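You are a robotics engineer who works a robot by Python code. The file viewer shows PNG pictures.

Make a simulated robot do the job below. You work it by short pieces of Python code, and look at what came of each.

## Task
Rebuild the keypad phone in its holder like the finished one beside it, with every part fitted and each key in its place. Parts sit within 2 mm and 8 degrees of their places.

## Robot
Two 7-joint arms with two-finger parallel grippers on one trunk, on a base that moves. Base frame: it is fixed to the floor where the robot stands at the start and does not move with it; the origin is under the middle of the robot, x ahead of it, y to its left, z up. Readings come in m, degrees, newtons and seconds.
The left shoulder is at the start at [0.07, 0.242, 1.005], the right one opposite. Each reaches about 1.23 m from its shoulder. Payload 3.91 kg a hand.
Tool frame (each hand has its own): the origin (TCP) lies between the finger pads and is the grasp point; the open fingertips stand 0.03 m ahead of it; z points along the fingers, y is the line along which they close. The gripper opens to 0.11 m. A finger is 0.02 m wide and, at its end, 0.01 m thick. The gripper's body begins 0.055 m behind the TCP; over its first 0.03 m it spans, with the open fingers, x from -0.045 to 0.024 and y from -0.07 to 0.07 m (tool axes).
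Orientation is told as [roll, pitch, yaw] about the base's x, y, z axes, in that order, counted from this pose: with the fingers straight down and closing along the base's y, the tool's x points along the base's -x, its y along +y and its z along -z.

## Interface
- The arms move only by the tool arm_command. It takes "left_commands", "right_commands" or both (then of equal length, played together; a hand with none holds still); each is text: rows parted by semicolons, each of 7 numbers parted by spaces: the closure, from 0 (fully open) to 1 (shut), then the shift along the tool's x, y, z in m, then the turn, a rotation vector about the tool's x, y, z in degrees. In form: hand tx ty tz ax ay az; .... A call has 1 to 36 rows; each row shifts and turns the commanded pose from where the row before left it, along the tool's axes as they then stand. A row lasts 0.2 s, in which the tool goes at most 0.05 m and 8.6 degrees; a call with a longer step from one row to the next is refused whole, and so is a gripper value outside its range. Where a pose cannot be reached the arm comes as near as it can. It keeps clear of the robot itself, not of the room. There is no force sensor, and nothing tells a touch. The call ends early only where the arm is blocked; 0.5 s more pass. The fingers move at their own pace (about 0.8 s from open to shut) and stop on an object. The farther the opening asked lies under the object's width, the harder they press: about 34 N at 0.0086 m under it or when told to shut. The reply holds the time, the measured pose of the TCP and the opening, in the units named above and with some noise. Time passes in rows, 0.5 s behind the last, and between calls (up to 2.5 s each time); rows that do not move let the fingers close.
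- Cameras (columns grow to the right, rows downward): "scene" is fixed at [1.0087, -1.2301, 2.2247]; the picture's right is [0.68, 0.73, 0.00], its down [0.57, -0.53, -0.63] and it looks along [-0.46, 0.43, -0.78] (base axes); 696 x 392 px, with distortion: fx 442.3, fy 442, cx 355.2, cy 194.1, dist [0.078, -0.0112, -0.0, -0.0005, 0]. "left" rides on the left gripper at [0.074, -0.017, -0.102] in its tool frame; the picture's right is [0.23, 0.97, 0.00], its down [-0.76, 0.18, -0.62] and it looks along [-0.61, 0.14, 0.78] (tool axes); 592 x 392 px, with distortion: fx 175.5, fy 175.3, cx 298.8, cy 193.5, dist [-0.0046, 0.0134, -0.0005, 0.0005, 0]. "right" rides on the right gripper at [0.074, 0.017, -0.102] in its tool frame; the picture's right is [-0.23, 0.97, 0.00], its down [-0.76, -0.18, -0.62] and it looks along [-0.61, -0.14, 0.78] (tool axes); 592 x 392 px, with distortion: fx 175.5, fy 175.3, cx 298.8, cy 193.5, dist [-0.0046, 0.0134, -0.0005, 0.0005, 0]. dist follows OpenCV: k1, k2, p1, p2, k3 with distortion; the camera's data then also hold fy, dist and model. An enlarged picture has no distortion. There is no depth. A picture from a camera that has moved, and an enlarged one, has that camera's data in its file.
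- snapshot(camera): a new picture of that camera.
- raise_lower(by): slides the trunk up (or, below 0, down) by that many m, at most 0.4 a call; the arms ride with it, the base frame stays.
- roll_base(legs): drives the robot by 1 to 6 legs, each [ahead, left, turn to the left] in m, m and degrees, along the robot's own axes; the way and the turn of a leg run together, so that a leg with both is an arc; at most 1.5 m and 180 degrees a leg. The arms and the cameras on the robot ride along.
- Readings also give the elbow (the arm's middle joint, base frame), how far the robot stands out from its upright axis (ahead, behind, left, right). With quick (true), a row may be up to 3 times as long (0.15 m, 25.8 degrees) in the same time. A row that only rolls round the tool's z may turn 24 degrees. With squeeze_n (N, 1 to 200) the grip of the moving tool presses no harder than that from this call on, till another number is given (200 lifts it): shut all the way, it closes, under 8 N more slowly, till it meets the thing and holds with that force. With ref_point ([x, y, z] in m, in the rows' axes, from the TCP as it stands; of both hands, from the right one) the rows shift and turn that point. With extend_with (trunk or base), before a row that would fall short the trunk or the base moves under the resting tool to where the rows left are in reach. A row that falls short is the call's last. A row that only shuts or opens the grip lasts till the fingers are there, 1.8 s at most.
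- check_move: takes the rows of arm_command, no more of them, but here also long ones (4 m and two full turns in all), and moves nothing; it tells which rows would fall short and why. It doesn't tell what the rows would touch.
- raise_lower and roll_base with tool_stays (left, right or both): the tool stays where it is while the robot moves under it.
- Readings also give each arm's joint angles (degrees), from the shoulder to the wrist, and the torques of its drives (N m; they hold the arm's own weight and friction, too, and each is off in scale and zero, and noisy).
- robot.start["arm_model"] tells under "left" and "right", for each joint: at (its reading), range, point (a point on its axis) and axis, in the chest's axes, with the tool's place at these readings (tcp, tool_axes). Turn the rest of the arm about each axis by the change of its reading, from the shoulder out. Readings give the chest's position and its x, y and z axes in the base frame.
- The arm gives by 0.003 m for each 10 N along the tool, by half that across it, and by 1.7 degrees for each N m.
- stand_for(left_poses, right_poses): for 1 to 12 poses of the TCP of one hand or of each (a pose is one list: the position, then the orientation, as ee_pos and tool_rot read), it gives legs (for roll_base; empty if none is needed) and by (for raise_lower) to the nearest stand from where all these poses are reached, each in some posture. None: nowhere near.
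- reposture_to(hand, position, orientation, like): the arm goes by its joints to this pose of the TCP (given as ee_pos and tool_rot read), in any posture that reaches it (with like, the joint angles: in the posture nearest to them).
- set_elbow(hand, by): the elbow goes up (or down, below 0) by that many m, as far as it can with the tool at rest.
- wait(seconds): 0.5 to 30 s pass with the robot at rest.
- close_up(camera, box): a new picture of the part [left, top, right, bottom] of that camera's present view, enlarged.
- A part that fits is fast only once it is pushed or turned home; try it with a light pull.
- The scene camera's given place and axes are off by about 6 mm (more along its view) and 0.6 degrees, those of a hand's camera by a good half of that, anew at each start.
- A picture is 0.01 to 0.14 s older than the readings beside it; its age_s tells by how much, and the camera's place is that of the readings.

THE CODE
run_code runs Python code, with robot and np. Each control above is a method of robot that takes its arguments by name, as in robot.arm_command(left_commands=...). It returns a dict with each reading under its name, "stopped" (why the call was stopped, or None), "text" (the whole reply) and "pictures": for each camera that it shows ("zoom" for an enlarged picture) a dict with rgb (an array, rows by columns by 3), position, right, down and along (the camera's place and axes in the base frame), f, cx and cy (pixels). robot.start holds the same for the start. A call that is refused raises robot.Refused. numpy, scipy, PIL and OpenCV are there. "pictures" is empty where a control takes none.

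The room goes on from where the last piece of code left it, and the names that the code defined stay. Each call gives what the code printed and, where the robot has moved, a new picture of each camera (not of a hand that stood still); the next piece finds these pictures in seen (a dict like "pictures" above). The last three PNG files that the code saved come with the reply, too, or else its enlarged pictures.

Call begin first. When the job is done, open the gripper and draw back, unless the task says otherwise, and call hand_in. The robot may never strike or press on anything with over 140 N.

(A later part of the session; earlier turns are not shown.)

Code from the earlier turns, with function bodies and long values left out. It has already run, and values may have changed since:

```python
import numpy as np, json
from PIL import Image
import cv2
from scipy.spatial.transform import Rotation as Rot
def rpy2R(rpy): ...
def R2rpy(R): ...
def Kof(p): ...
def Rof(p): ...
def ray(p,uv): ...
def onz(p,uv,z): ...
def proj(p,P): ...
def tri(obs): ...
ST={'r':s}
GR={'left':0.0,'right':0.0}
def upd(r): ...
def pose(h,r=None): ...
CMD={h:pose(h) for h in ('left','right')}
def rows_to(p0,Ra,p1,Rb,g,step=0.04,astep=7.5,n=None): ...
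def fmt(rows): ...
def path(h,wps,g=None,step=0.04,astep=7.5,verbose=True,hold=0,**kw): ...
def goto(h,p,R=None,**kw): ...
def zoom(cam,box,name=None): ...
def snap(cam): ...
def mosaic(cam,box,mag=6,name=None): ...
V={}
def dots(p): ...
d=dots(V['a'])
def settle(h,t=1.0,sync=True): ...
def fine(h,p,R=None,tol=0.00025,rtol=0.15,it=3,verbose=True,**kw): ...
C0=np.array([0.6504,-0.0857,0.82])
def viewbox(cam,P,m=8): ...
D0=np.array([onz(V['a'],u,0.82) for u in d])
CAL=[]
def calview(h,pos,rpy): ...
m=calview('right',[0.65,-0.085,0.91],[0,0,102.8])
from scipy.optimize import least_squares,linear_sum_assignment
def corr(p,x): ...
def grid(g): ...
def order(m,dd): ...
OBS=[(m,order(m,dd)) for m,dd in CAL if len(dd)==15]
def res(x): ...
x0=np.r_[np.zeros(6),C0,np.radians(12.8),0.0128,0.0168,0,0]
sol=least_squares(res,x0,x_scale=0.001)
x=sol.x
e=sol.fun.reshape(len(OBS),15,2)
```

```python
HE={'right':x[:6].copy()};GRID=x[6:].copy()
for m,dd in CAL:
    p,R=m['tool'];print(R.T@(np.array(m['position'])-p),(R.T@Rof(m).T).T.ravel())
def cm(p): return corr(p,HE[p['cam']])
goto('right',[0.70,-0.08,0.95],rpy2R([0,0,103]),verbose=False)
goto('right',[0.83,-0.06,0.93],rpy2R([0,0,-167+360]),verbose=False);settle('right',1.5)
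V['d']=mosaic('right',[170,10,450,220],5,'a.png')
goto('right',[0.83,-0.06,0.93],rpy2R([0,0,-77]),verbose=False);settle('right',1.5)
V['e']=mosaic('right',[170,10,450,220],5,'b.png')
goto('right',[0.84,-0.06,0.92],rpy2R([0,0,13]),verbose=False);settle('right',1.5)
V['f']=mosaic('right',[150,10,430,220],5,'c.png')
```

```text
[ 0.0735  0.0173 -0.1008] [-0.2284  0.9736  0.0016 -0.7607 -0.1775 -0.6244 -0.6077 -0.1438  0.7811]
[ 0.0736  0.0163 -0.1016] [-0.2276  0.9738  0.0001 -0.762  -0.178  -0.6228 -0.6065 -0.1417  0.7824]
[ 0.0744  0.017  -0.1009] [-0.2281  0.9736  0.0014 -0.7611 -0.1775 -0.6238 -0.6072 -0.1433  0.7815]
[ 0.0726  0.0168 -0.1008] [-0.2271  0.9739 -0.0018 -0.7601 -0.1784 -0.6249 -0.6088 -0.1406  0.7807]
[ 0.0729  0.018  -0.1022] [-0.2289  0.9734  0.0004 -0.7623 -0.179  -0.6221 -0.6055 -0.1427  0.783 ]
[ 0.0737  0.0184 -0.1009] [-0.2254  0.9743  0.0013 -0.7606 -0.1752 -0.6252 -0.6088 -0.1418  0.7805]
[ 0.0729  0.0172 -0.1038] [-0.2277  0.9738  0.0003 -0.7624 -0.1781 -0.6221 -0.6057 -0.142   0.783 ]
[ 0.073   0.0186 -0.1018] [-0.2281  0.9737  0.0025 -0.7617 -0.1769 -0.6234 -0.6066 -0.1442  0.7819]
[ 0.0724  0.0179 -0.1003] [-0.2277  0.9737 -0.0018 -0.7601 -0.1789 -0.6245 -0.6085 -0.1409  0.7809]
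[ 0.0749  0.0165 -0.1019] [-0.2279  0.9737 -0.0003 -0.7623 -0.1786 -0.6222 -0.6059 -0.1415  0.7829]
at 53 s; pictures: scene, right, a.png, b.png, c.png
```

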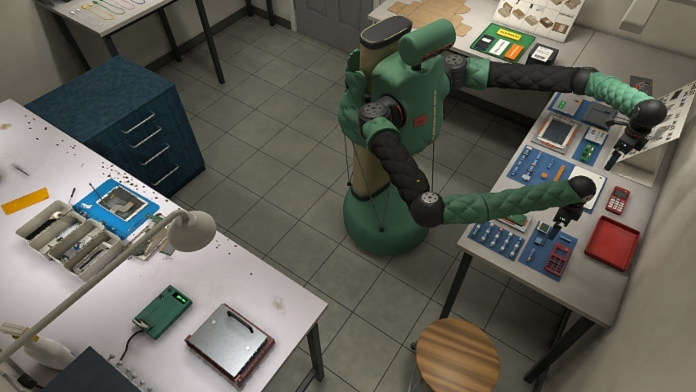

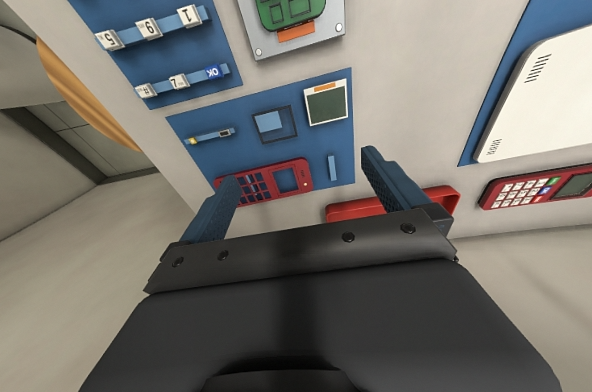

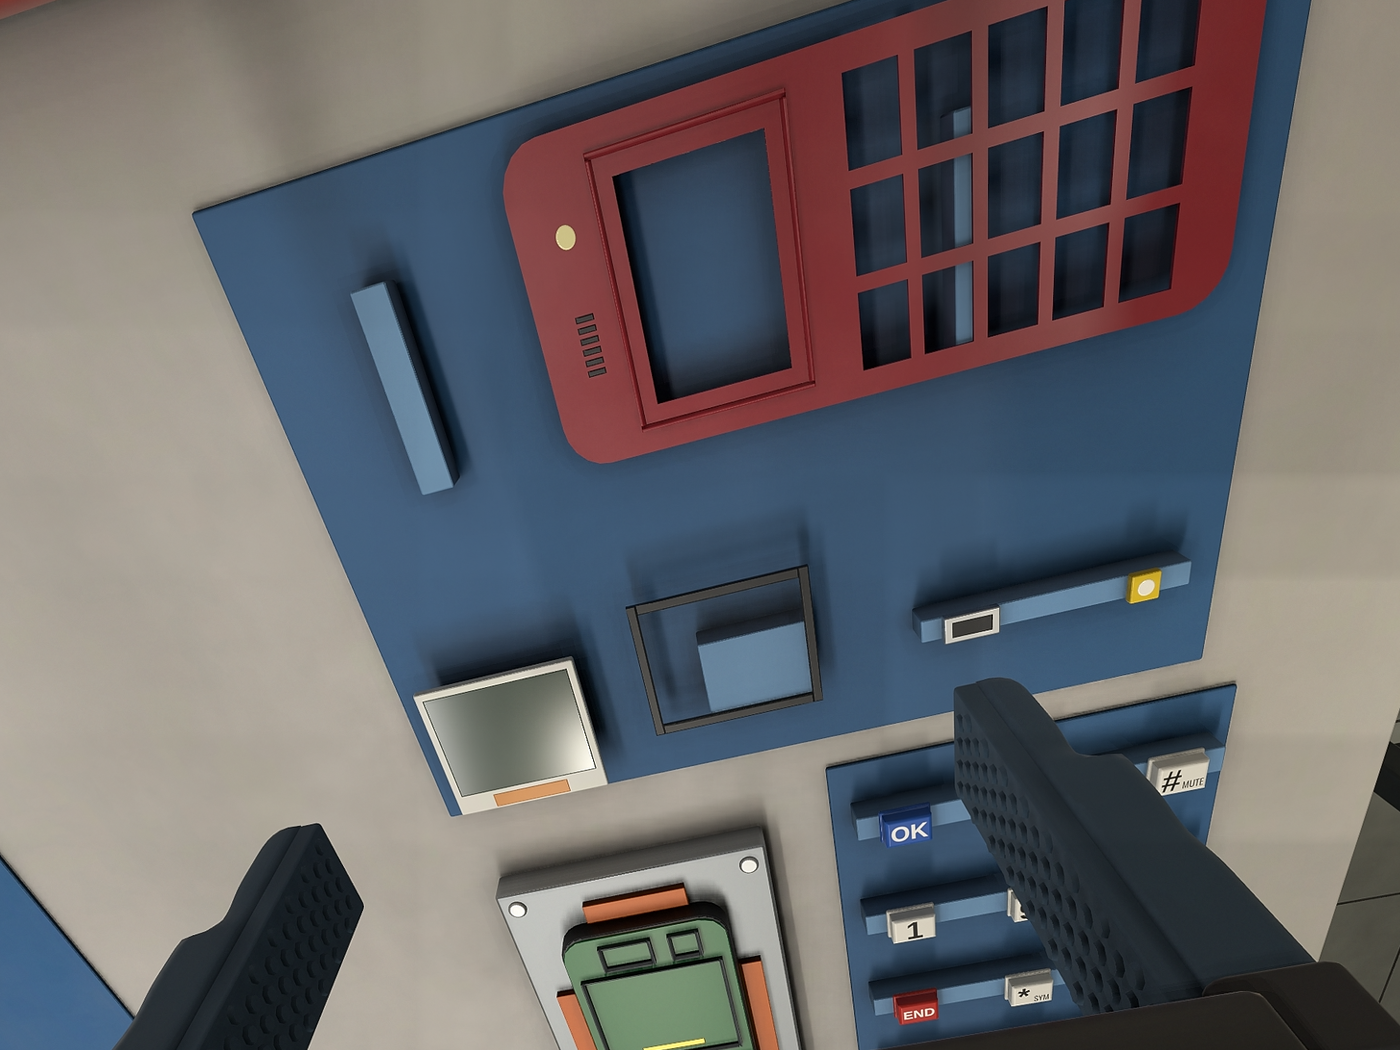

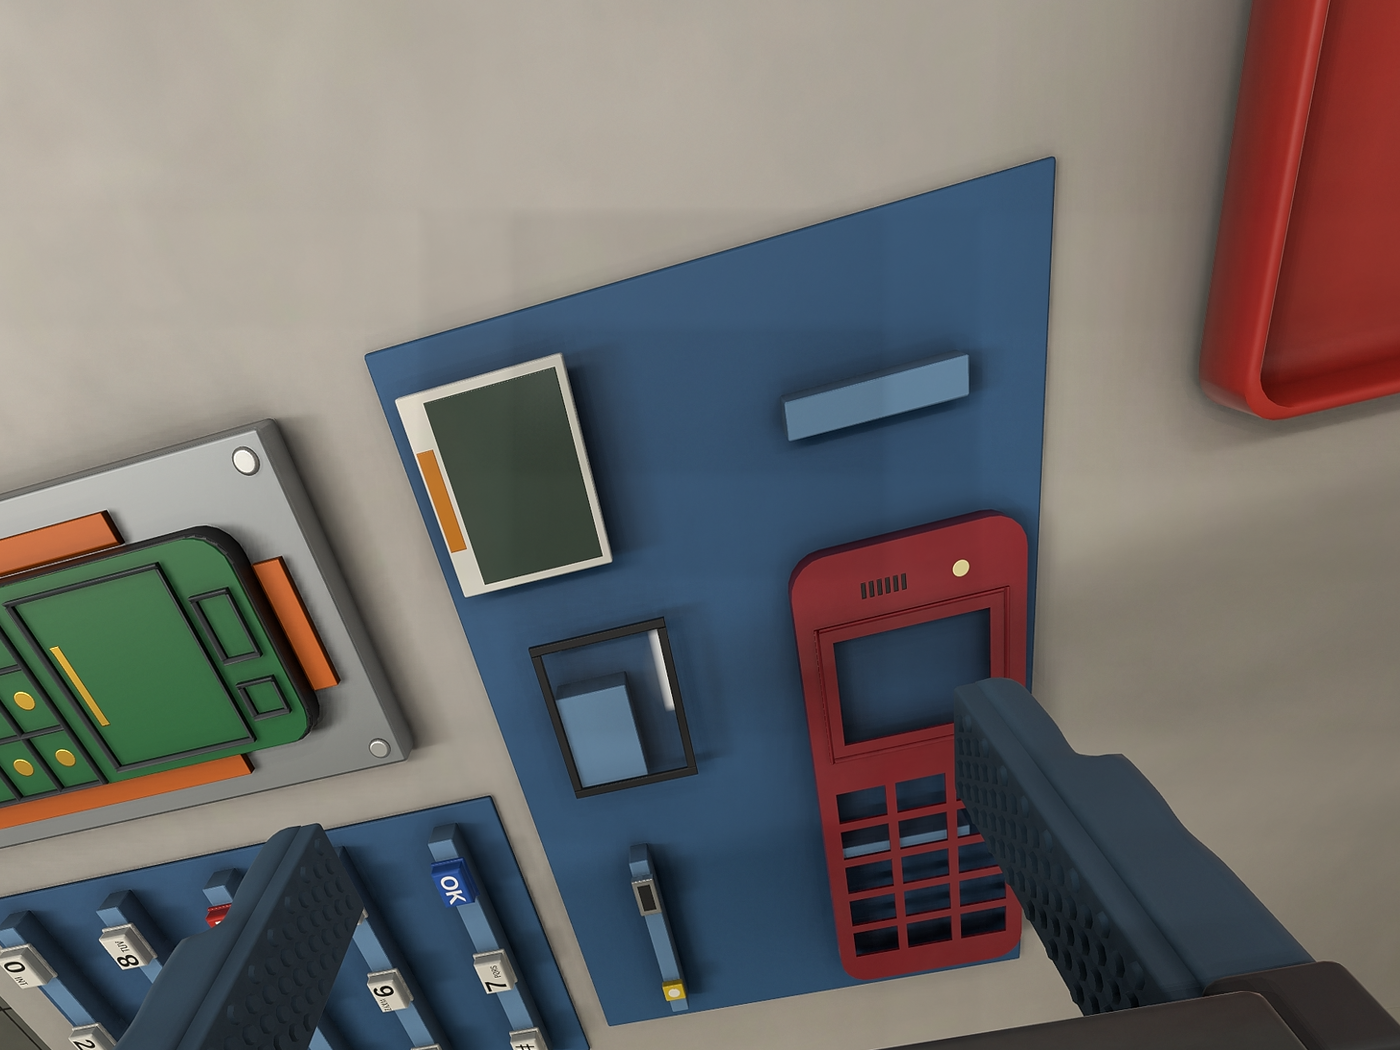

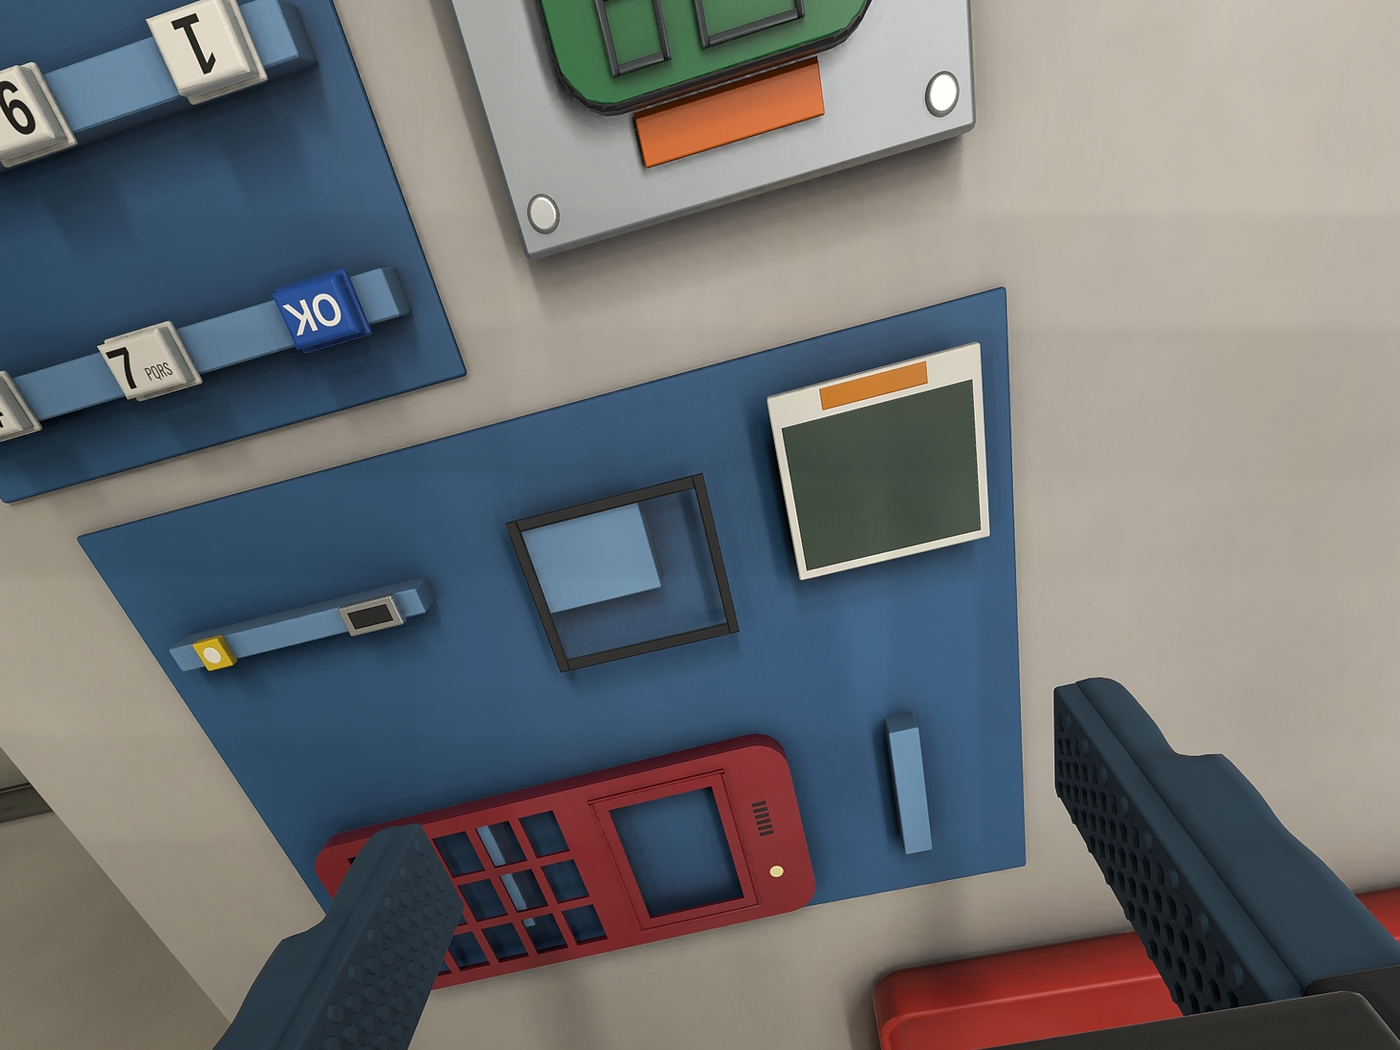

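```python
TC={'right':np.array([0.074,0.017,-0.102]),'left':np.array([0.074,-0.017,-0.102])}
def nomR(h):
    sg=1 if h=='right' else -1
    M=np.array([[-0.2277*sg,0.9737,0],[-0.7616,-0.1781*sg,-0.6231],[-0.6068,-0.1419*sg,0.7821]])
    U,_,Vt=np.linalg.svd(M);return U@Vt
def fromtool(m,key='tool'):
    h=m['cam'];p,R=m[key];q=dict(m);q['position']=p+R@TC[h]
    q['right'],q['down'],q['along']=nomR(h)@R.T;return q
def avgp(m):
    q=fromtool(m);q['position']=(q['position']+m['position'])/2
    for k in('right','down','along'): q[k]=(q[k]+m[k])/2
    return q
for nm,f in(('cam',lambda m:m),('tool',fromtool),('avg',avgp)):
    O=[(f(m),dd) for m,dd in OBS]
    def res(x): 
        G=grid(x[6:]);return np.concatenate([(proj(corr(m,x[:6]),G)-dd).ravel() for m,dd in O])
    sol=least_squares(res,x0,x_scale=0.001);x=sol.x
    print(nm,x[:3]*1000,np.degrees(x[3:6]),x[6:9],np.degrees(x[9]),x[10:12]*1000,np.degrees(x[12:]),'rms',sol.fun.std())
    e=sol.fun.reshape(len(OBS),15,2);print(np.round(e.mean(1),2).T)
for i in range(5):
    r=upd(robot.wait(seconds=0.5));p=snap('right');print(r['right_ee_pos'],r['right_tool_rot'],p['position'],p['along'])
for i in range(5):
    r=upd(robot.arm_command(right_commands='0 0 0 0 0 0 0'));p=snap('right');print(r['right_ee_pos'],r['right_tool_rot'],p['position'],p['along'],r['pictures'].get('right',{}).get('position'))
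```

```text
cam [ 0.4257 -4.3736 -2.9599] [-0.0498 -0.4697 -0.0391] [ 0.6452 -0.0828  0.8191] 13.096834487292439 [12.8897 16.8585] [-0.1507  0.1771] rms 2.2191332346936616
[[ 1.08  1.49 -1.12 -3.34  1.14 -0.43  1.31 -1.63  1.68]
 [ 3.48 -0.77  0.66 -5.84  1.45  3.13 -0.99 -1.31  0.32]]
tool [ 3.0896 -0.6111 -5.5374] [-0.6027 -0.1058  0.6985] [ 0.645  -0.0822  0.8202] 13.567267305977747 [13.0774 17.0683] [0.0002 0.2067] rms 2.320074623742336
[[ 1.22  2.4  -2.3  -0.96  3.24  1.27 -2.38  1.29 -3.7 ]
 [ 1.2  -1.51 -0.55 -1.62 -0.98  1.59  1.83  4.21 -4.08]]
avg [ 1.7587 -2.5356 -4.1141] [-0.3289 -0.2862  0.3332] [ 0.6451 -0.0825  0.8196] 13.334620184382144 [12.9757 16.9535] [-0.0771  0.1953] rms 1.7008924132730596
[[ 1.11  1.89 -1.64 -2.15  2.19  0.49 -0.53 -0.17 -1.06]
 [ 2.31 -1.1   0.03 -3.78  0.19  2.39  0.48  1.45 -1.87]]
[0.8402, -0.0592, 0.9199] [0.2, 0.0, 13.2] [ 0.7647 -0.0601  1.0209] [ 0.6233  0.0031 -0.782 ]
[0.8402, -0.0592, 0.92] [0.2, 0.0, 13.2] [ 0.7647 -0.0601  1.0209] [ 0.6233  0.0031 -0.782 ]
[0.8402, -0.0592, 0.92] [0.2, 0.0, 13.2] [ 0.7647 -0.0601  1.0209] [ 0.6233  0.0031 -0.782 ]
[0.8402, -0.0592, 0.9199] [0.2, 0.0, 13.2] [ 0.7647 -0.0601  1.0209] [ 0.6233  0.0031 -0.782 ]
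[0.8402, -0.0592, 0.92] [0.2, 0.0, 13.2] [ 0.7647 -0.0601  1.0209] [ 0.6233  0.0031 -0.782 ]
[0.8402, -0.0592, 0.92] [0.2, 0.0, 13.2] [ 0.7647 -0.0601  1.0209] [ 0.6233  0.0031 -0.782 ] None
[0.8402, -0.0592, 0.92] [0.2, 0.0, 13.2] [ 0.7647 -0.0601  1.0209] [ 0.6233  0.0031 -0.782 ] None
[0.8402, -0.0592, 0.9199] [0.2, 0.0, 13.2] [ 0.7647 -0.0601  1.0209] [ 0.6233  0.003  -0.782 ] None
[0.8402, -0.0592, 0.92] [0.2, 0.0, 13.2] [ 0.7647 -0.0601  1.0209] [ 0.6233  0.0031 -0.782 ] None
[0.8402, -0.0592, 0.92] [0.2, 0.0, 13.2] [ 0.7647 -0.0601  1.0209] [ 0.6233  0.0031 -0.782 ] None
at 57 s; pictures: scene
```

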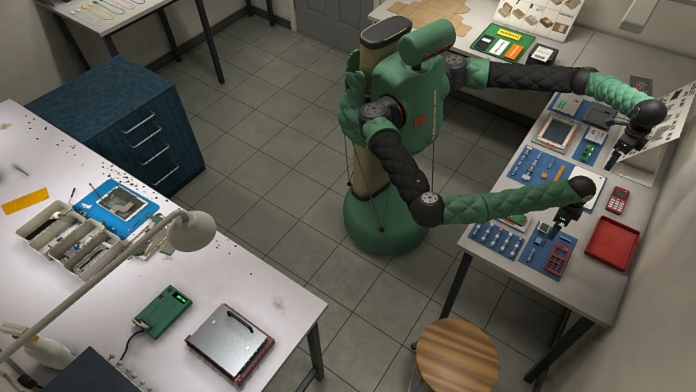

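```python
def settle(h=None,t=1.0,sync=False):
    r=upd(robot.wait(seconds=t))
    if sync: CMD[h]=pose(h)
    return r
CAL_old=CAL;CAL=[]
goto('right',[0.70,-0.08,0.95],rpy2R([0,0,13]),verbose=False)
for pos,rpy in [([0.66,-0.085,0.90],[0,0,13]),([0.62,-0.06,0.96],[0,0,13]),([0.70,-0.12,0.95],[0,15,13]),([0.65,-0.085,0.875],[0,0,13]),([0.66,-0.10,0.92],[0,0,-35]),
  ([0.65,-0.10,0.91],[0,0,-77]),([0.645,-0.083,0.875],[0,0,-77]),([0.65,-0.06,0.95],[-12,0,-77]),([0.66,-0.08,0.92],[0,0,-120]),([0.645,-0.083,0.88],[0,0,-167]),([0.65,-0.085,0.91],[0,0,147]),([0.65,-0.085,0.91],[0,0,103]),([0.645,-0.083,0.875],[0,0,103])]:
    calview('right',pos,rpy)
OBS=[(m,order(m,dd)) for m,dd in CAL if len(dd)==15]
for nm,f in(('cam',lambda m:m),('tool',fromtool),('avg',avgp),('cmd',lambda m:fromtool(m,'cmd'))):
    O=[(f(m),dd) for m,dd in OBS]
    def res(x): 
        G=grid(x[6:]);return np.concatenate([(proj(corr(m,x[:6]),G)-dd).ravel() for m,dd in O])
    sol=least_squares(res,x0,x_scale=0.001);x=sol.x
    print(nm,x[:3]*1000,np.degrees(x[3:6]),x[6:9],np.degrees(x[9]),x[10:12]*1000,np.degrees(x[12:]),'rms',sol.fun.std())
    e=sol.fun.reshape(len(OBS),15,2);print(np.round(e.mean(1),2).T)
```

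```text
[ 0.6606 -0.0842  0.8991] [-0.2  0.  13.1] [264.  92. 331. 171.] 15 [103.1, 39.9, -94.9, 117.0, -80.1, 88.6, -116.6]
[ 0.6191 -0.0606  0.9605] [-0.3  0.  13.1] [254. 116. 310. 177.] 15 [107.6, 38.3, -91.8, 119.6, -74.2, 91.1, -111.9]
[ 0.6991 -0.1197  0.9489] [ 0.2 14.9 13.2] [304.  76. 360. 150.] 15 [104.7, 38.7, -93.8, 105.2, -65.9, 100.8, -125.5]
[ 0.6476 -0.085   0.8755] [ 0.1  0.2 13. ] [263. 114. 332. 193.] 15 [101.3, 40.6, -95.2, 119.0, -81.9, 87.5, -115.3]
[ 0.66   -0.0996  0.9191] [  0.    0.  -34.8] [263.  81. 342. 157.] 15 [106.3, 41.5, -96.4, 117.4, -77.8, 88.3, -70.2]
[ 0.6498 -0.1011  0.9077] [  0.1   0.1 -76.9] [260.  92. 339. 159.] 15 [107.9, 41.8, -99.0, 118.8, -77.4, 86.0, -27.4]
[ 0.6456 -0.0844  0.8732] [  0.    0.1 -76.9] [262. 122. 345. 188.] 15 [105.7, 40.1, -100.7, 119.5, -80.4, 83.5, -25.2]
[ 0.6496 -0.0614  0.9476] [-11.8   0.1 -77. ] [285. 116. 351. 168.] 15 [108.7, 35.3, -97.3, 111.3, -64.6, 93.3, -28.1]
[ 0.6595 -0.0807  0.9183] [   0.     0.3 -119.9] [260. 107. 331. 180.] 15 [112.2, 38.7, -103.5, 116.7, -74.8, 82.7, 14.9]
[ 0.6451 -0.0828  0.8769] [   0.3    0.2 -166.8] [264. 103. 333. 184.] 10 [113.4, 38.5, -108.9, 119.5, -76.7, 77.8, 63.5]
[ 0.6497 -0.085   0.9082] [ -0.2  -0.1 147.1] [259. 102. 338. 174.] 11 [118.3, 37.9, -111.6, 118.4, -72.5, 76.6, 107.3]
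[ 0.6491 -0.0855  0.9078] [  0.1   0.  103.2] [260. 108. 335. 171.] 13 [121.6, 36.7, -115.5, 118.3, -70.5, 74.0, 150.2]
[ 0.6462 -0.0833  0.8735] [  0.1   0.  103.2] [251. 118. 335. 185.] 15 [120.1, 36.0, -117.5, 119.2, -72.9, 71.3, 151.6]
cam [-0.0757 -6.1046 -2.9443] [ 0.0461 -0.6309 -0.3403] [ 0.6449 -0.0827  0.815 ] 12.909006017527549 [13.1033 17.1638] [0.2189 0.1233] rms 1.9367380858427694
[[ 2.96  1.76 -1.99 -2.04 -1.53  3.35  1.17  0.54 -2.53 -1.7 ]
 [-2.13  1.05 -0.26 -1.7  -2.27  2.77  1.56  0.59 -1.03  1.49]]
tool [-0.8722 -2.4984 -3.8448] [-0.3089 -1.0539  0.5051] [ 0.645  -0.0822  0.8207] 13.851297830211966 [12.8982 16.874 ] [ 0.2143 -0.2252] rms 1.860771140100836
[[ 1.81  0.75 -0.12 -2.35 -4.05  0.21  0.46 -1.47  3.55  1.41]
 [ 0.17 -1.01  1.09  2.86 -1.1  -2.36 -2.14  1.29  0.3   0.95]]
avg [-0.5077 -4.3186 -3.2471] [-0.139  -0.8491  0.075 ] [ 0.645  -0.0825  0.8178] 13.376573835861521 [12.9926 17.0085] [ 0.2209 -0.0469] rms 1.2882055947269953
[[ 2.39  1.16 -1.03 -2.14 -2.78  1.76  0.84 -0.42  0.47 -0.17]
 [-1.04  0.06  0.4   0.59 -1.74  0.19 -0.24  0.98 -0.35  1.21]]
cmd [-0.3153 -4.6979 -4.8827] [-0.0175 -0.7958  0.0818] [ 0.6448 -0.0818  0.8189] 13.217838696254967 [13.1132 17.1444] [-0.1176  0.37  ] rms 3.15450937641051
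[[ 5.57 -2.04  1.84  0.04 -3.86 -2.12  2.59 -0.02  2.51 -4.55]
 [ 5.88 -1.27 -0.14 -7.5  -1.64  1.53  1.9   0.1   0.31  0.83]]
at 95 s; pictures: scene, right, 240_zoom.png, 241_zoom.png, 242_zoom.png
```

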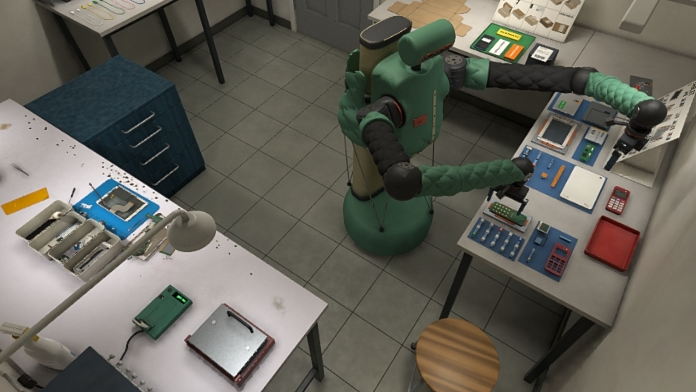

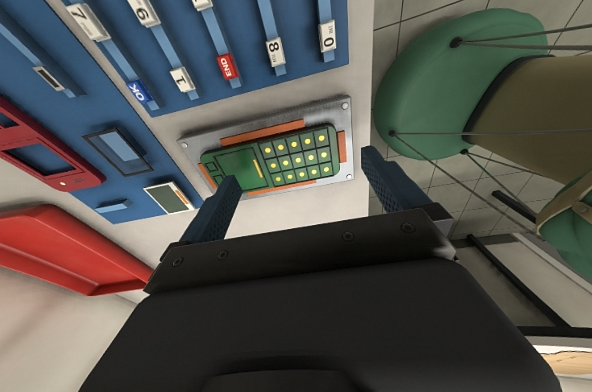

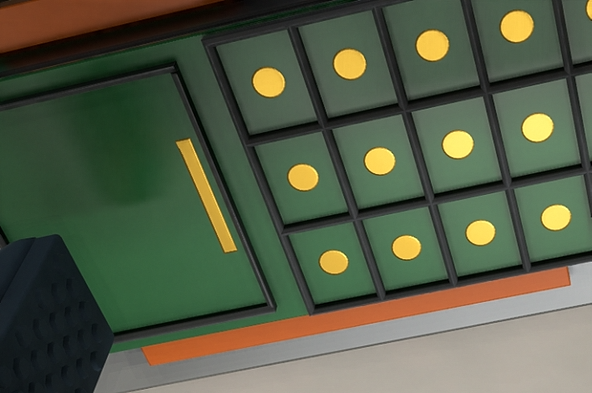

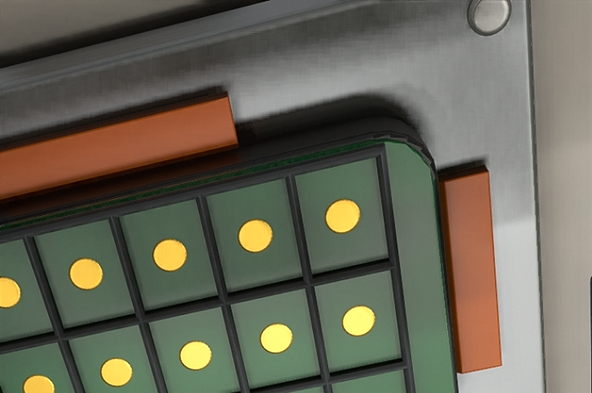

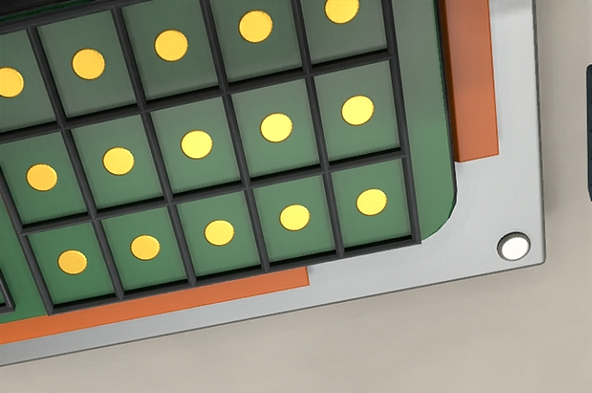

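```python
def match(m,dd,G,x):
    uv=proj(corr(avgp(m),x),G);idx=[];pts=[]
    for i,u in enumerate(uv):
        k=np.argmin(np.linalg.norm(dd-u,axis=1))
        if np.linalg.norm(dd[k]-u)<15: idx.append(i);pts.append(dd[k])
    return np.array(idx),np.array(pts)
xh=np.r_[np.array([0.5,-3.5,-3.6])/1000,np.radians([-0.2,-0.6,0.2])]
G0=grid(np.r_[0.645,-0.0825,0.819,np.radians(13.3),0.013,0.017,0,0])
AL=[(avgp(m),*match(m,dd,G0,xh)) for m,dd in CAL_old+CAL]
def T2(p,d):
    # perturb about TCP
    q=corr(p,d);return q
def res(x):
    G=grid(np.r_[x[6:10],0.013,0.017,0,0]);out=[]
    for k,(m,idx,pts) in enumerate(AL):
        d=x[10+6*k:16+6*k]
        out.append(((proj(corr(corr(m,d),x[:6]),G[idx])-pts)/0.2).ravel())
        out.append(d/np.r_[[0.0005]*3,[np.radians(0.1)]*3])
    return np.concatenate(out)
xx=np.r_[xh,0.645,-0.0825,0.819,np.radians(13.3),np.zeros(6*len(AL))]
sol=least_squares(res,xx,x_scale=0.001);x=sol.x
cov=np.linalg.inv(sol.jac.T@sol.jac);sd=np.sqrt(np.diag(cov))
print(x[:3]*1000,np.degrees(x[3:6]),x[6:9],np.degrees(x[9]),sol.fun.std())
print(sd[:3]*1000,np.degrees(sd[3:6]),sd[6:9]*1000,np.degrees(sd[9]))
dd_=x[10:].reshape(-1,6);print(dd_[:,:3].std(0)*1000,np.degrees(dd_[:,3:].std(0)))
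HE['right']=x[:6].copy();PO=x[6:9].copy();PYAW=x[9]
def cm(p): return corr(avgp(p),HE[p['cam']])
goto('right',[0.62,0.0,0.93],rpy2R([0,0,103]),verbose=False)
goto('right',[0.66,0.02,0.90],rpy2R([0,0,13.3]),verbose=False)
FI=[]
for g in (0.5,0.8,0.9,1.0):
    path('right',[],g=g,hold=2,verbose=False);settle(t=1.0)
    m=mosaic('right',[235,135,365,235],6);FI.append(m);print(m['width'])
im=np.vstack([np.hstack([FI[0]['rgb'],FI[1]['rgb']]),np.hstack([FI[2]['rgb'],FI[3]['rgb']])]);Image.fromarray(im).save('a.png')
```

```text
[-0.1228 -3.3619 -3.184 ] [-0.3974 -0.7265  0.0656] [ 0.6449 -0.0825  0.8177] 13.295102610542209 0.6733332737089299
[0.4369 0.9455 1.197 ] [0.0342 0.1841 0.2328] [0.1291 0.1254 1.5183] 0.2940707147858731
[0.2762 0.3491 0.4097] [0.0708 0.0736 0.0467]
0.0549
0.0222
0.0107
0.0
at 107 s; pictures: scene, right, a.png
```

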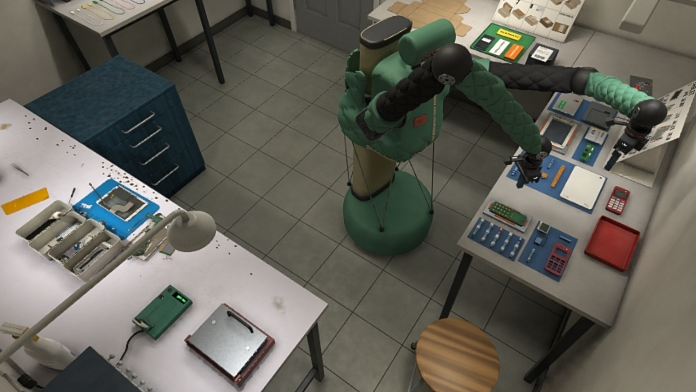

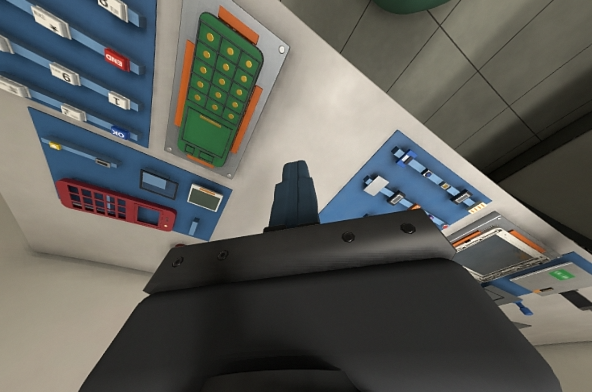

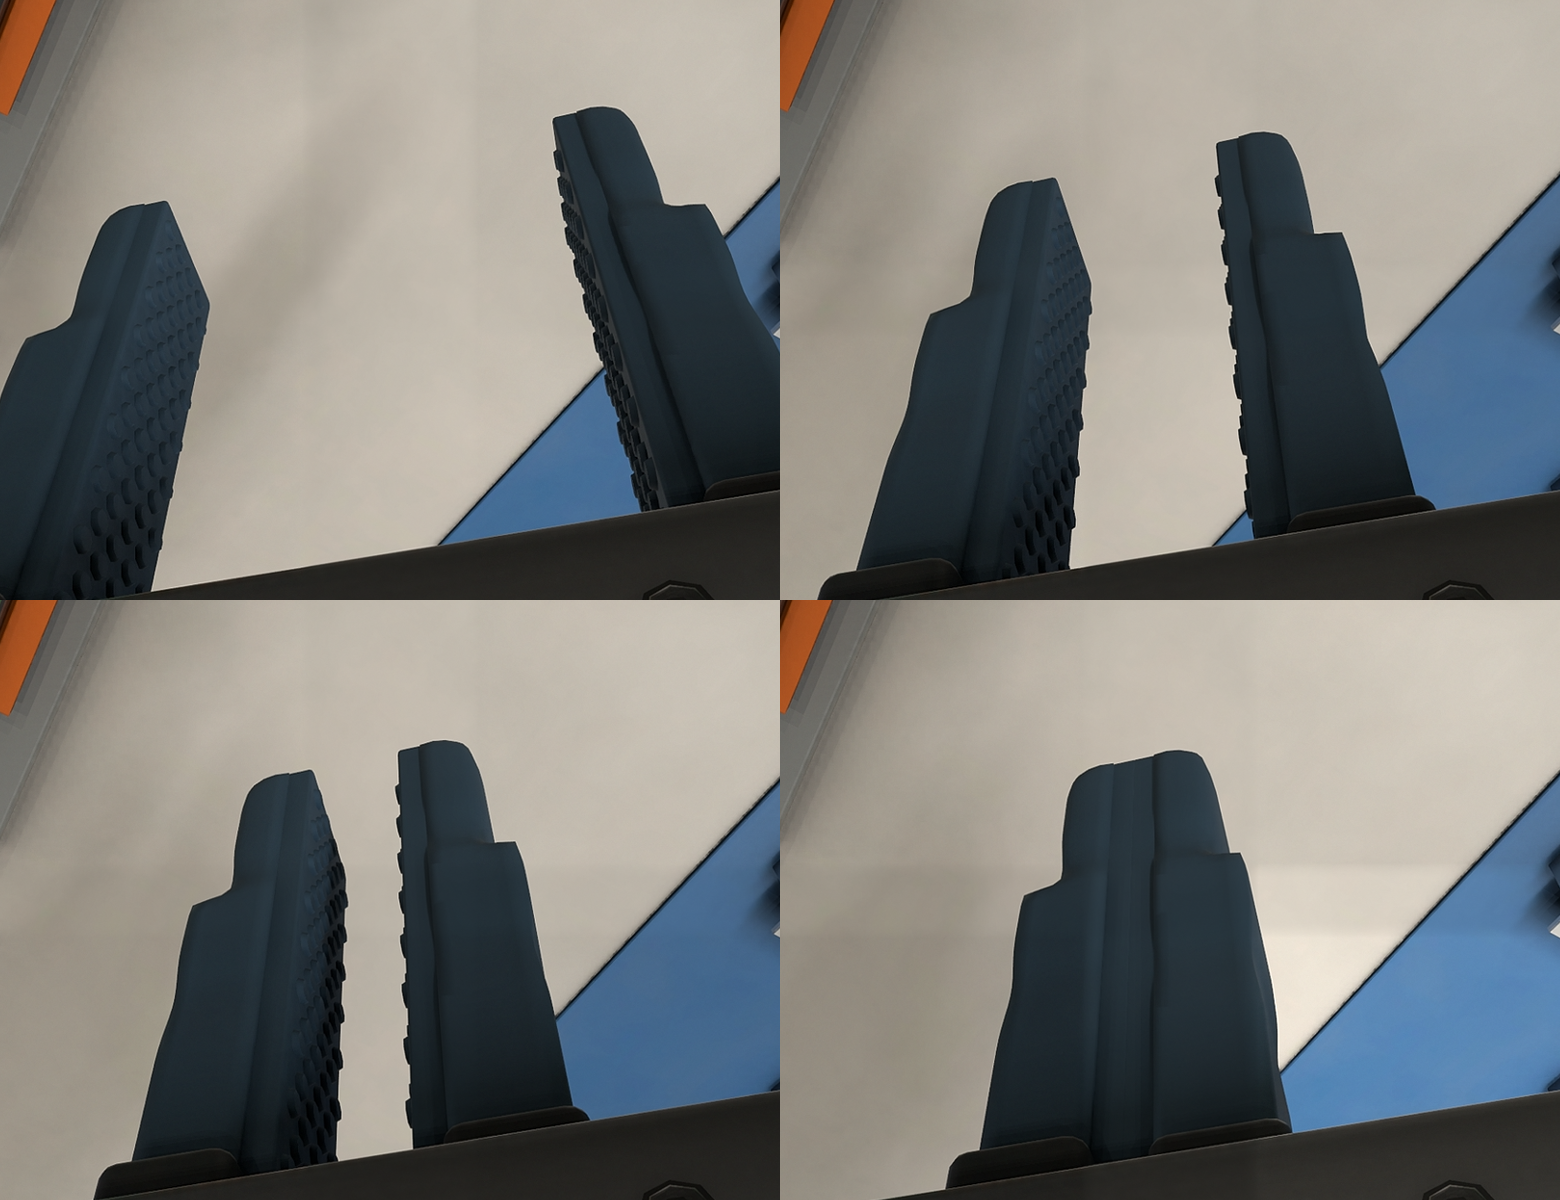

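```python
print(ST['r']['text']);print(CMD['right'][0],R2rpy(CMD['right'][1]))
```

```text
clock: 106.5
left_ee_pos: [0.8438, 0.2083, 1.0814]
left_tool_rot: [0.0, 0.1, 0.0]
left_width: 0.1101
left_joint angles: [95.6, 36.2, -67.8, 86.1, 92.6, -115.6, 51.3]
left_joint torques: [49.49, 1.43, 19.12, 2.6, -0.13, -0.35, -0.23]
left_elbow: [0.5215, 0.5343, 1.0621]
right_ee_pos: [0.6393, 0.0112, 0.9143]
right_tool_rot: [0.5, 0.0, 57.3]
right_width: 0.0
right_joint angles: [148.6, 4.2, -146.6, 115.0, -29.3, 43.3, 172.6]
right_joint torques: [35.77, 6.5, 6.04, -9.81, 0.11, -0.26, -0.06]
right_elbow: [0.3807, -0.261, 1.449]
trunk travel left (down, up): [-0.45, 0.49]
robot x, y, heading: [0.0041, -0.0025, 0.0]
stands out: [0.911, 0.27, 0.633, 0.346]
chest position: [0.0095, 0.0019, 1.0038]
chest axes: [[1.0, 0.0, -0.0098], [0.0, 1.0, -0.0022], [0.0098, 0.0022, 0.9999]]
[0.66 0.02 0.9 ] [ 0.   0.  13.3]
at 107 s; pictures: none, as the robot has not moved
```

```python
CMD['right']=pose('right')
r=goto('right',CMD['right'][0]+[0,-0.03,0.1],rpy2R([0,0,70]),g=0.5)
print(r['text'])
r=upd(robot.reposture_to(hand='right',position=[0.65,-0.08,1.02],orientation=[0,0,-77],like=[110,42,-95,118,-72,92,-27]))
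print(r['text'])
```

```text
right at [ 0.6404 -0.0185  1.0143] err mm [1.1 0.3 0. ] rot err [-0.26 -0.44  0.  ] w 0.055
clock: 108.0
left_ee_pos: [0.8438, 0.2078, 1.0814]
left_tool_rot: [0.1, 0.1, 0.0]
left_width: 0.1101
left_joint angles: [95.5, 36.2, -67.8, 86.1, 92.6, -115.5, 51.2]
left_joint torques: [49.54, 1.26, 19.06, 2.1, -0.02, -0.55, -0.26]
left_elbow: [0.5215, 0.5343, 1.0621]
right_ee_pos: [0.6404, -0.0185, 1.0143]
right_tool_rot: [-0.5, 0.1, 70.0]
right_width: 0.055
right_joint angles: [153.5, 12.1, -142.8, 113.4, -31.7, 54.6, 160.3]
right_joint torques: [33.45, 0.39, 7.91, -12.08, 0.18, -0.24, -0.37]
right_elbow: [0.332, -0.334, 1.4706]
right joints allow a turn about the tool's z of: [10.0, -360.0]
trunk travel left (down, up): [-0.45, 0.49]
robot x, y, heading: [0.0041, -0.0025, 0.0]
stands out: [0.911, 0.27, 0.633, 0.417]
chest position: [0.0087, 0.0012, 1.0052]
chest axes: [[1.0, -0.0002, -0.0097], [0.0002, 1.0, -0.0015], [0.0097, 0.0015, 1.0]]
clock: 113.3
left_ee_pos: [0.8436, 0.2078, 1.0823]
left_tool_rot: [0.1, 0.1, 0.0]
left_width: 0.1101
left_joint angles: [95.6, 36.3, -67.7, 86.2, 92.6, -115.5, 51.3]
left_joint torques: [49.35, 1.39, 18.82, 2.69, -0.28, -0.5, -0.08]
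left_elbow: [0.5238, 0.537, 1.0627]
right_ee_pos: [0.6508, -0.0794, 1.0194]
right_tool_rot: [0.1, 0.3, -76.8]
right_width: 0.055
right_joint angles: [110.6, 39.1, -90.1, 114.3, -70.5, 94.7, -27.1]
right_joint torques: [43.09, -4.8, 17.05, -4.37, 0.28, -0.11, -0.03]
right_elbow: [0.4866, -0.5551, 1.1629]
trunk travel left (down, up): [-0.45, 0.49]
robot x, y, heading: [0.0041, -0.0025, 0.0]
stands out: [0.91, 0.27, 0.632, 0.632]
chest position: [0.0109, 0.0008, 1.0037]
chest axes: [[0.9999, 0.0, -0.0104], [0.0, 1.0, -0.0004], [0.0104, 0.0004, 0.9999]]
at 113 s; pictures: scene, right
```

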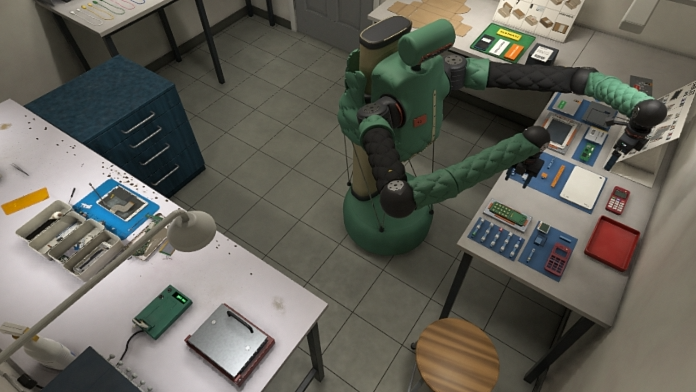

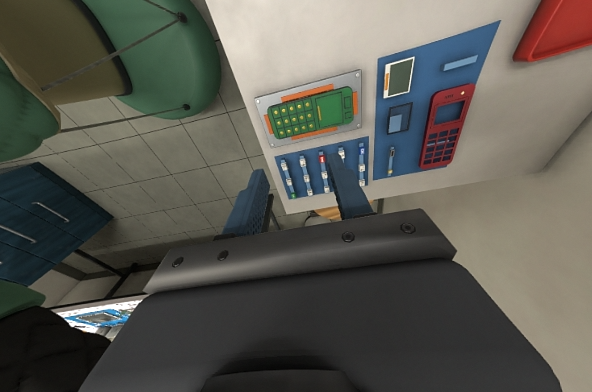

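```python
CMD['right']=(np.array([0.65,-0.08,1.02]),rpy2R([0,0,-77]))
YR={'right':(-280,80),'left':(-100,260)}
def yawof(h,R):
    y=np.degrees(np.arctan2(R[1,1],R[0,1]))-90
    lo,hi=YR[h]
    while y<=lo: y+=360
    while y>hi: y-=360
    return y
def path(h,wps,g=None,step=0.04,astep=8.0,verbose=False,hold=0,chk=True,**kw):
    if g is not None: GR[h]=g
    p,R=CMD[h];rows=[]
    for w in wps:
        p1=np.array(w[0],float);R1=R if w[1] is None else w[1]
        st=w[2] if len(w)>2 else step
        y0,y1=yawof(h,R),yawof(h,R1)
        k=int(np.ceil(abs(y1-y0)/90-1e-9)) if abs(y1-y0)>90 else 1
        Rz=lambda a:Rot.from_euler('z',a,degrees=True).as_matrix()
        A=Rz(-y0)@R;B=Rz(-y1)@R1;rv=Rot.from_matrix(A.T@B).as_rotvec();pa=p.copy()
        for i in range(1,k+1):
            f=i/k;pi=pa+(p1-pa)*f;Ri=Rz(y0+(y1-y0)*f)@A@Rot.from_rotvec(rv*f).as_matrix()
            rows+=rows_to(p,R,pi,Ri,GR[h],st,astep);p,R=pi,Ri
    rows+=[[GR[h],0,0,0,0,0,0]]*hold
    for i in range(0,len(rows),36):
        r=upd(robot.arm_command(**{h+'_commands':fmt(rows[i:i+36])},**kw))
        extra=[l for l in r['text'].split('\n') if ':' not in l or not l.startswith(('clock','left','right','trunk','robot x','stands','chest'))]
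        if extra: print('REPLY:',extra)
        if r['stopped']:
            print(r['text']);CMD[h]=pose(h);raise RuntimeError('stopped: '+str(r['stopped']))
    CMD[h]=(p,R)
    pm,Rm=pose(h);e=(pm-p)*1000;er=np.degrees(Rot.from_matrix(Rm@R.T).as_rotvec())
    if verbose: print(h,'at',pm,'err mm',np.round(e,1),'rot err',np.round(er,2),'w',r[h+'_width'])
    if chk and (np.linalg.norm(e)>7 or np.linalg.norm(er)>2):
        print(r['text']);CMD[h]=pose(h);raise RuntimeError('fell short %s %s'%(e,er))
    return r
RP=Rot.from_euler('z',PYAW).as_matrix()
def W(P): return PO+np.array(P,float)@RP.T/1000      # phone mm -> base
def Pm(p): return (np.array(p,float)-PO)@RP*1000
def TR(yaw,pitch=0,roll=0):
    # yaw relative to the phone; pitch about tool y, roll about tool x (as rpy)
    return RP@rpy2R([roll,pitch,yaw])
def inP(m):
    q=cm(m);q['position']=Pm(q['position'])
    for k in('right','down','along'): q[k]=RP.T@q[k]
    return q
def ortho(q,z,xr,yr,sc=8,name=None):
    """top view: picture up = +X (phone top), left = +Y"""
    Xs=xr[1]-(np.arange(int((xr[1]-xr[0])*sc))+.5)/sc;Ys=yr[1]-(np.arange(int((yr[1]-yr[0])*sc))+.5)/sc
    XX,YY=np.meshgrid(Xs,Ys,indexing='ij');P=np.stack([XX,YY,np.full_like(XX,z)],-1)
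    c=(P-q['position'])@Rof(q).T
    u=(c[...,0]/c[...,2]*q['f']+q['cx']).astype(np.float32);v=(c[...,1]/c[...,2]*q['f']+q['cy']).astype(np.float32)
    im=cv2.remap(q['rgb'],u,v,cv2.INTER_CUBIC)
    if name: Image.fromarray(im).save(name)
    return im
def ticks(im,xr,yr,sc,d=10):
    im=im.copy()
    for X in range(int(np.ceil(xr[0]/d))*d,int(xr[1])+1,d):
        v=int((xr[1]-X)*sc);cv2.line(im,(0,v),(12,v),(255,255,0),1);cv2.putText(im,str(X),(14,v+4),0,0.4,(255,255,0),1)
    for Y in range(int(np.ceil(yr[0]/d))*d,int(yr[1])+1,d):
        u=int((yr[1]-Y)*sc);cv2.line(im,(u,0),(u,12),(255,255,0),1);cv2.putText(im,str(Y),(u-10,24),0,0.4,(255,255,0),1)
    return im
def look(h,P,yaw,box,pitch=0,roll=0,mag=6,name=None,g=None):
    goto(h,W(P),TR(yaw,pitch,roll),g=g);settle(t=1.0)
    return mosaic(h,box,mag,name)
for k in 'def':
    pass
qa=inP(V['c']);xr=(-60,140);yr=(-170,60)
Image.fromarray(ticks(ortho(qa,0,xr,yr,5),xr,yr,5)).save('a.png')
print('table',tri([(inP(V['d']),(193,213)),(inP(V['e']),(1055,157)),(inP(V['f']),(1025,865))]))
V['g']=look('right',[10,-70,70],-90,[190,20,430,210],g=0.0,name='b.png')
V['h']=look('right',[10,-60,70],0,[150,20,400,210],name='c.png')
```

```text
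table (array([287.8786,  48.7069, -18.3102]), [0.0199, 0.0796, 0.0827])
at 121 s; pictures: scene, right, a.png, b.png, c.png
```

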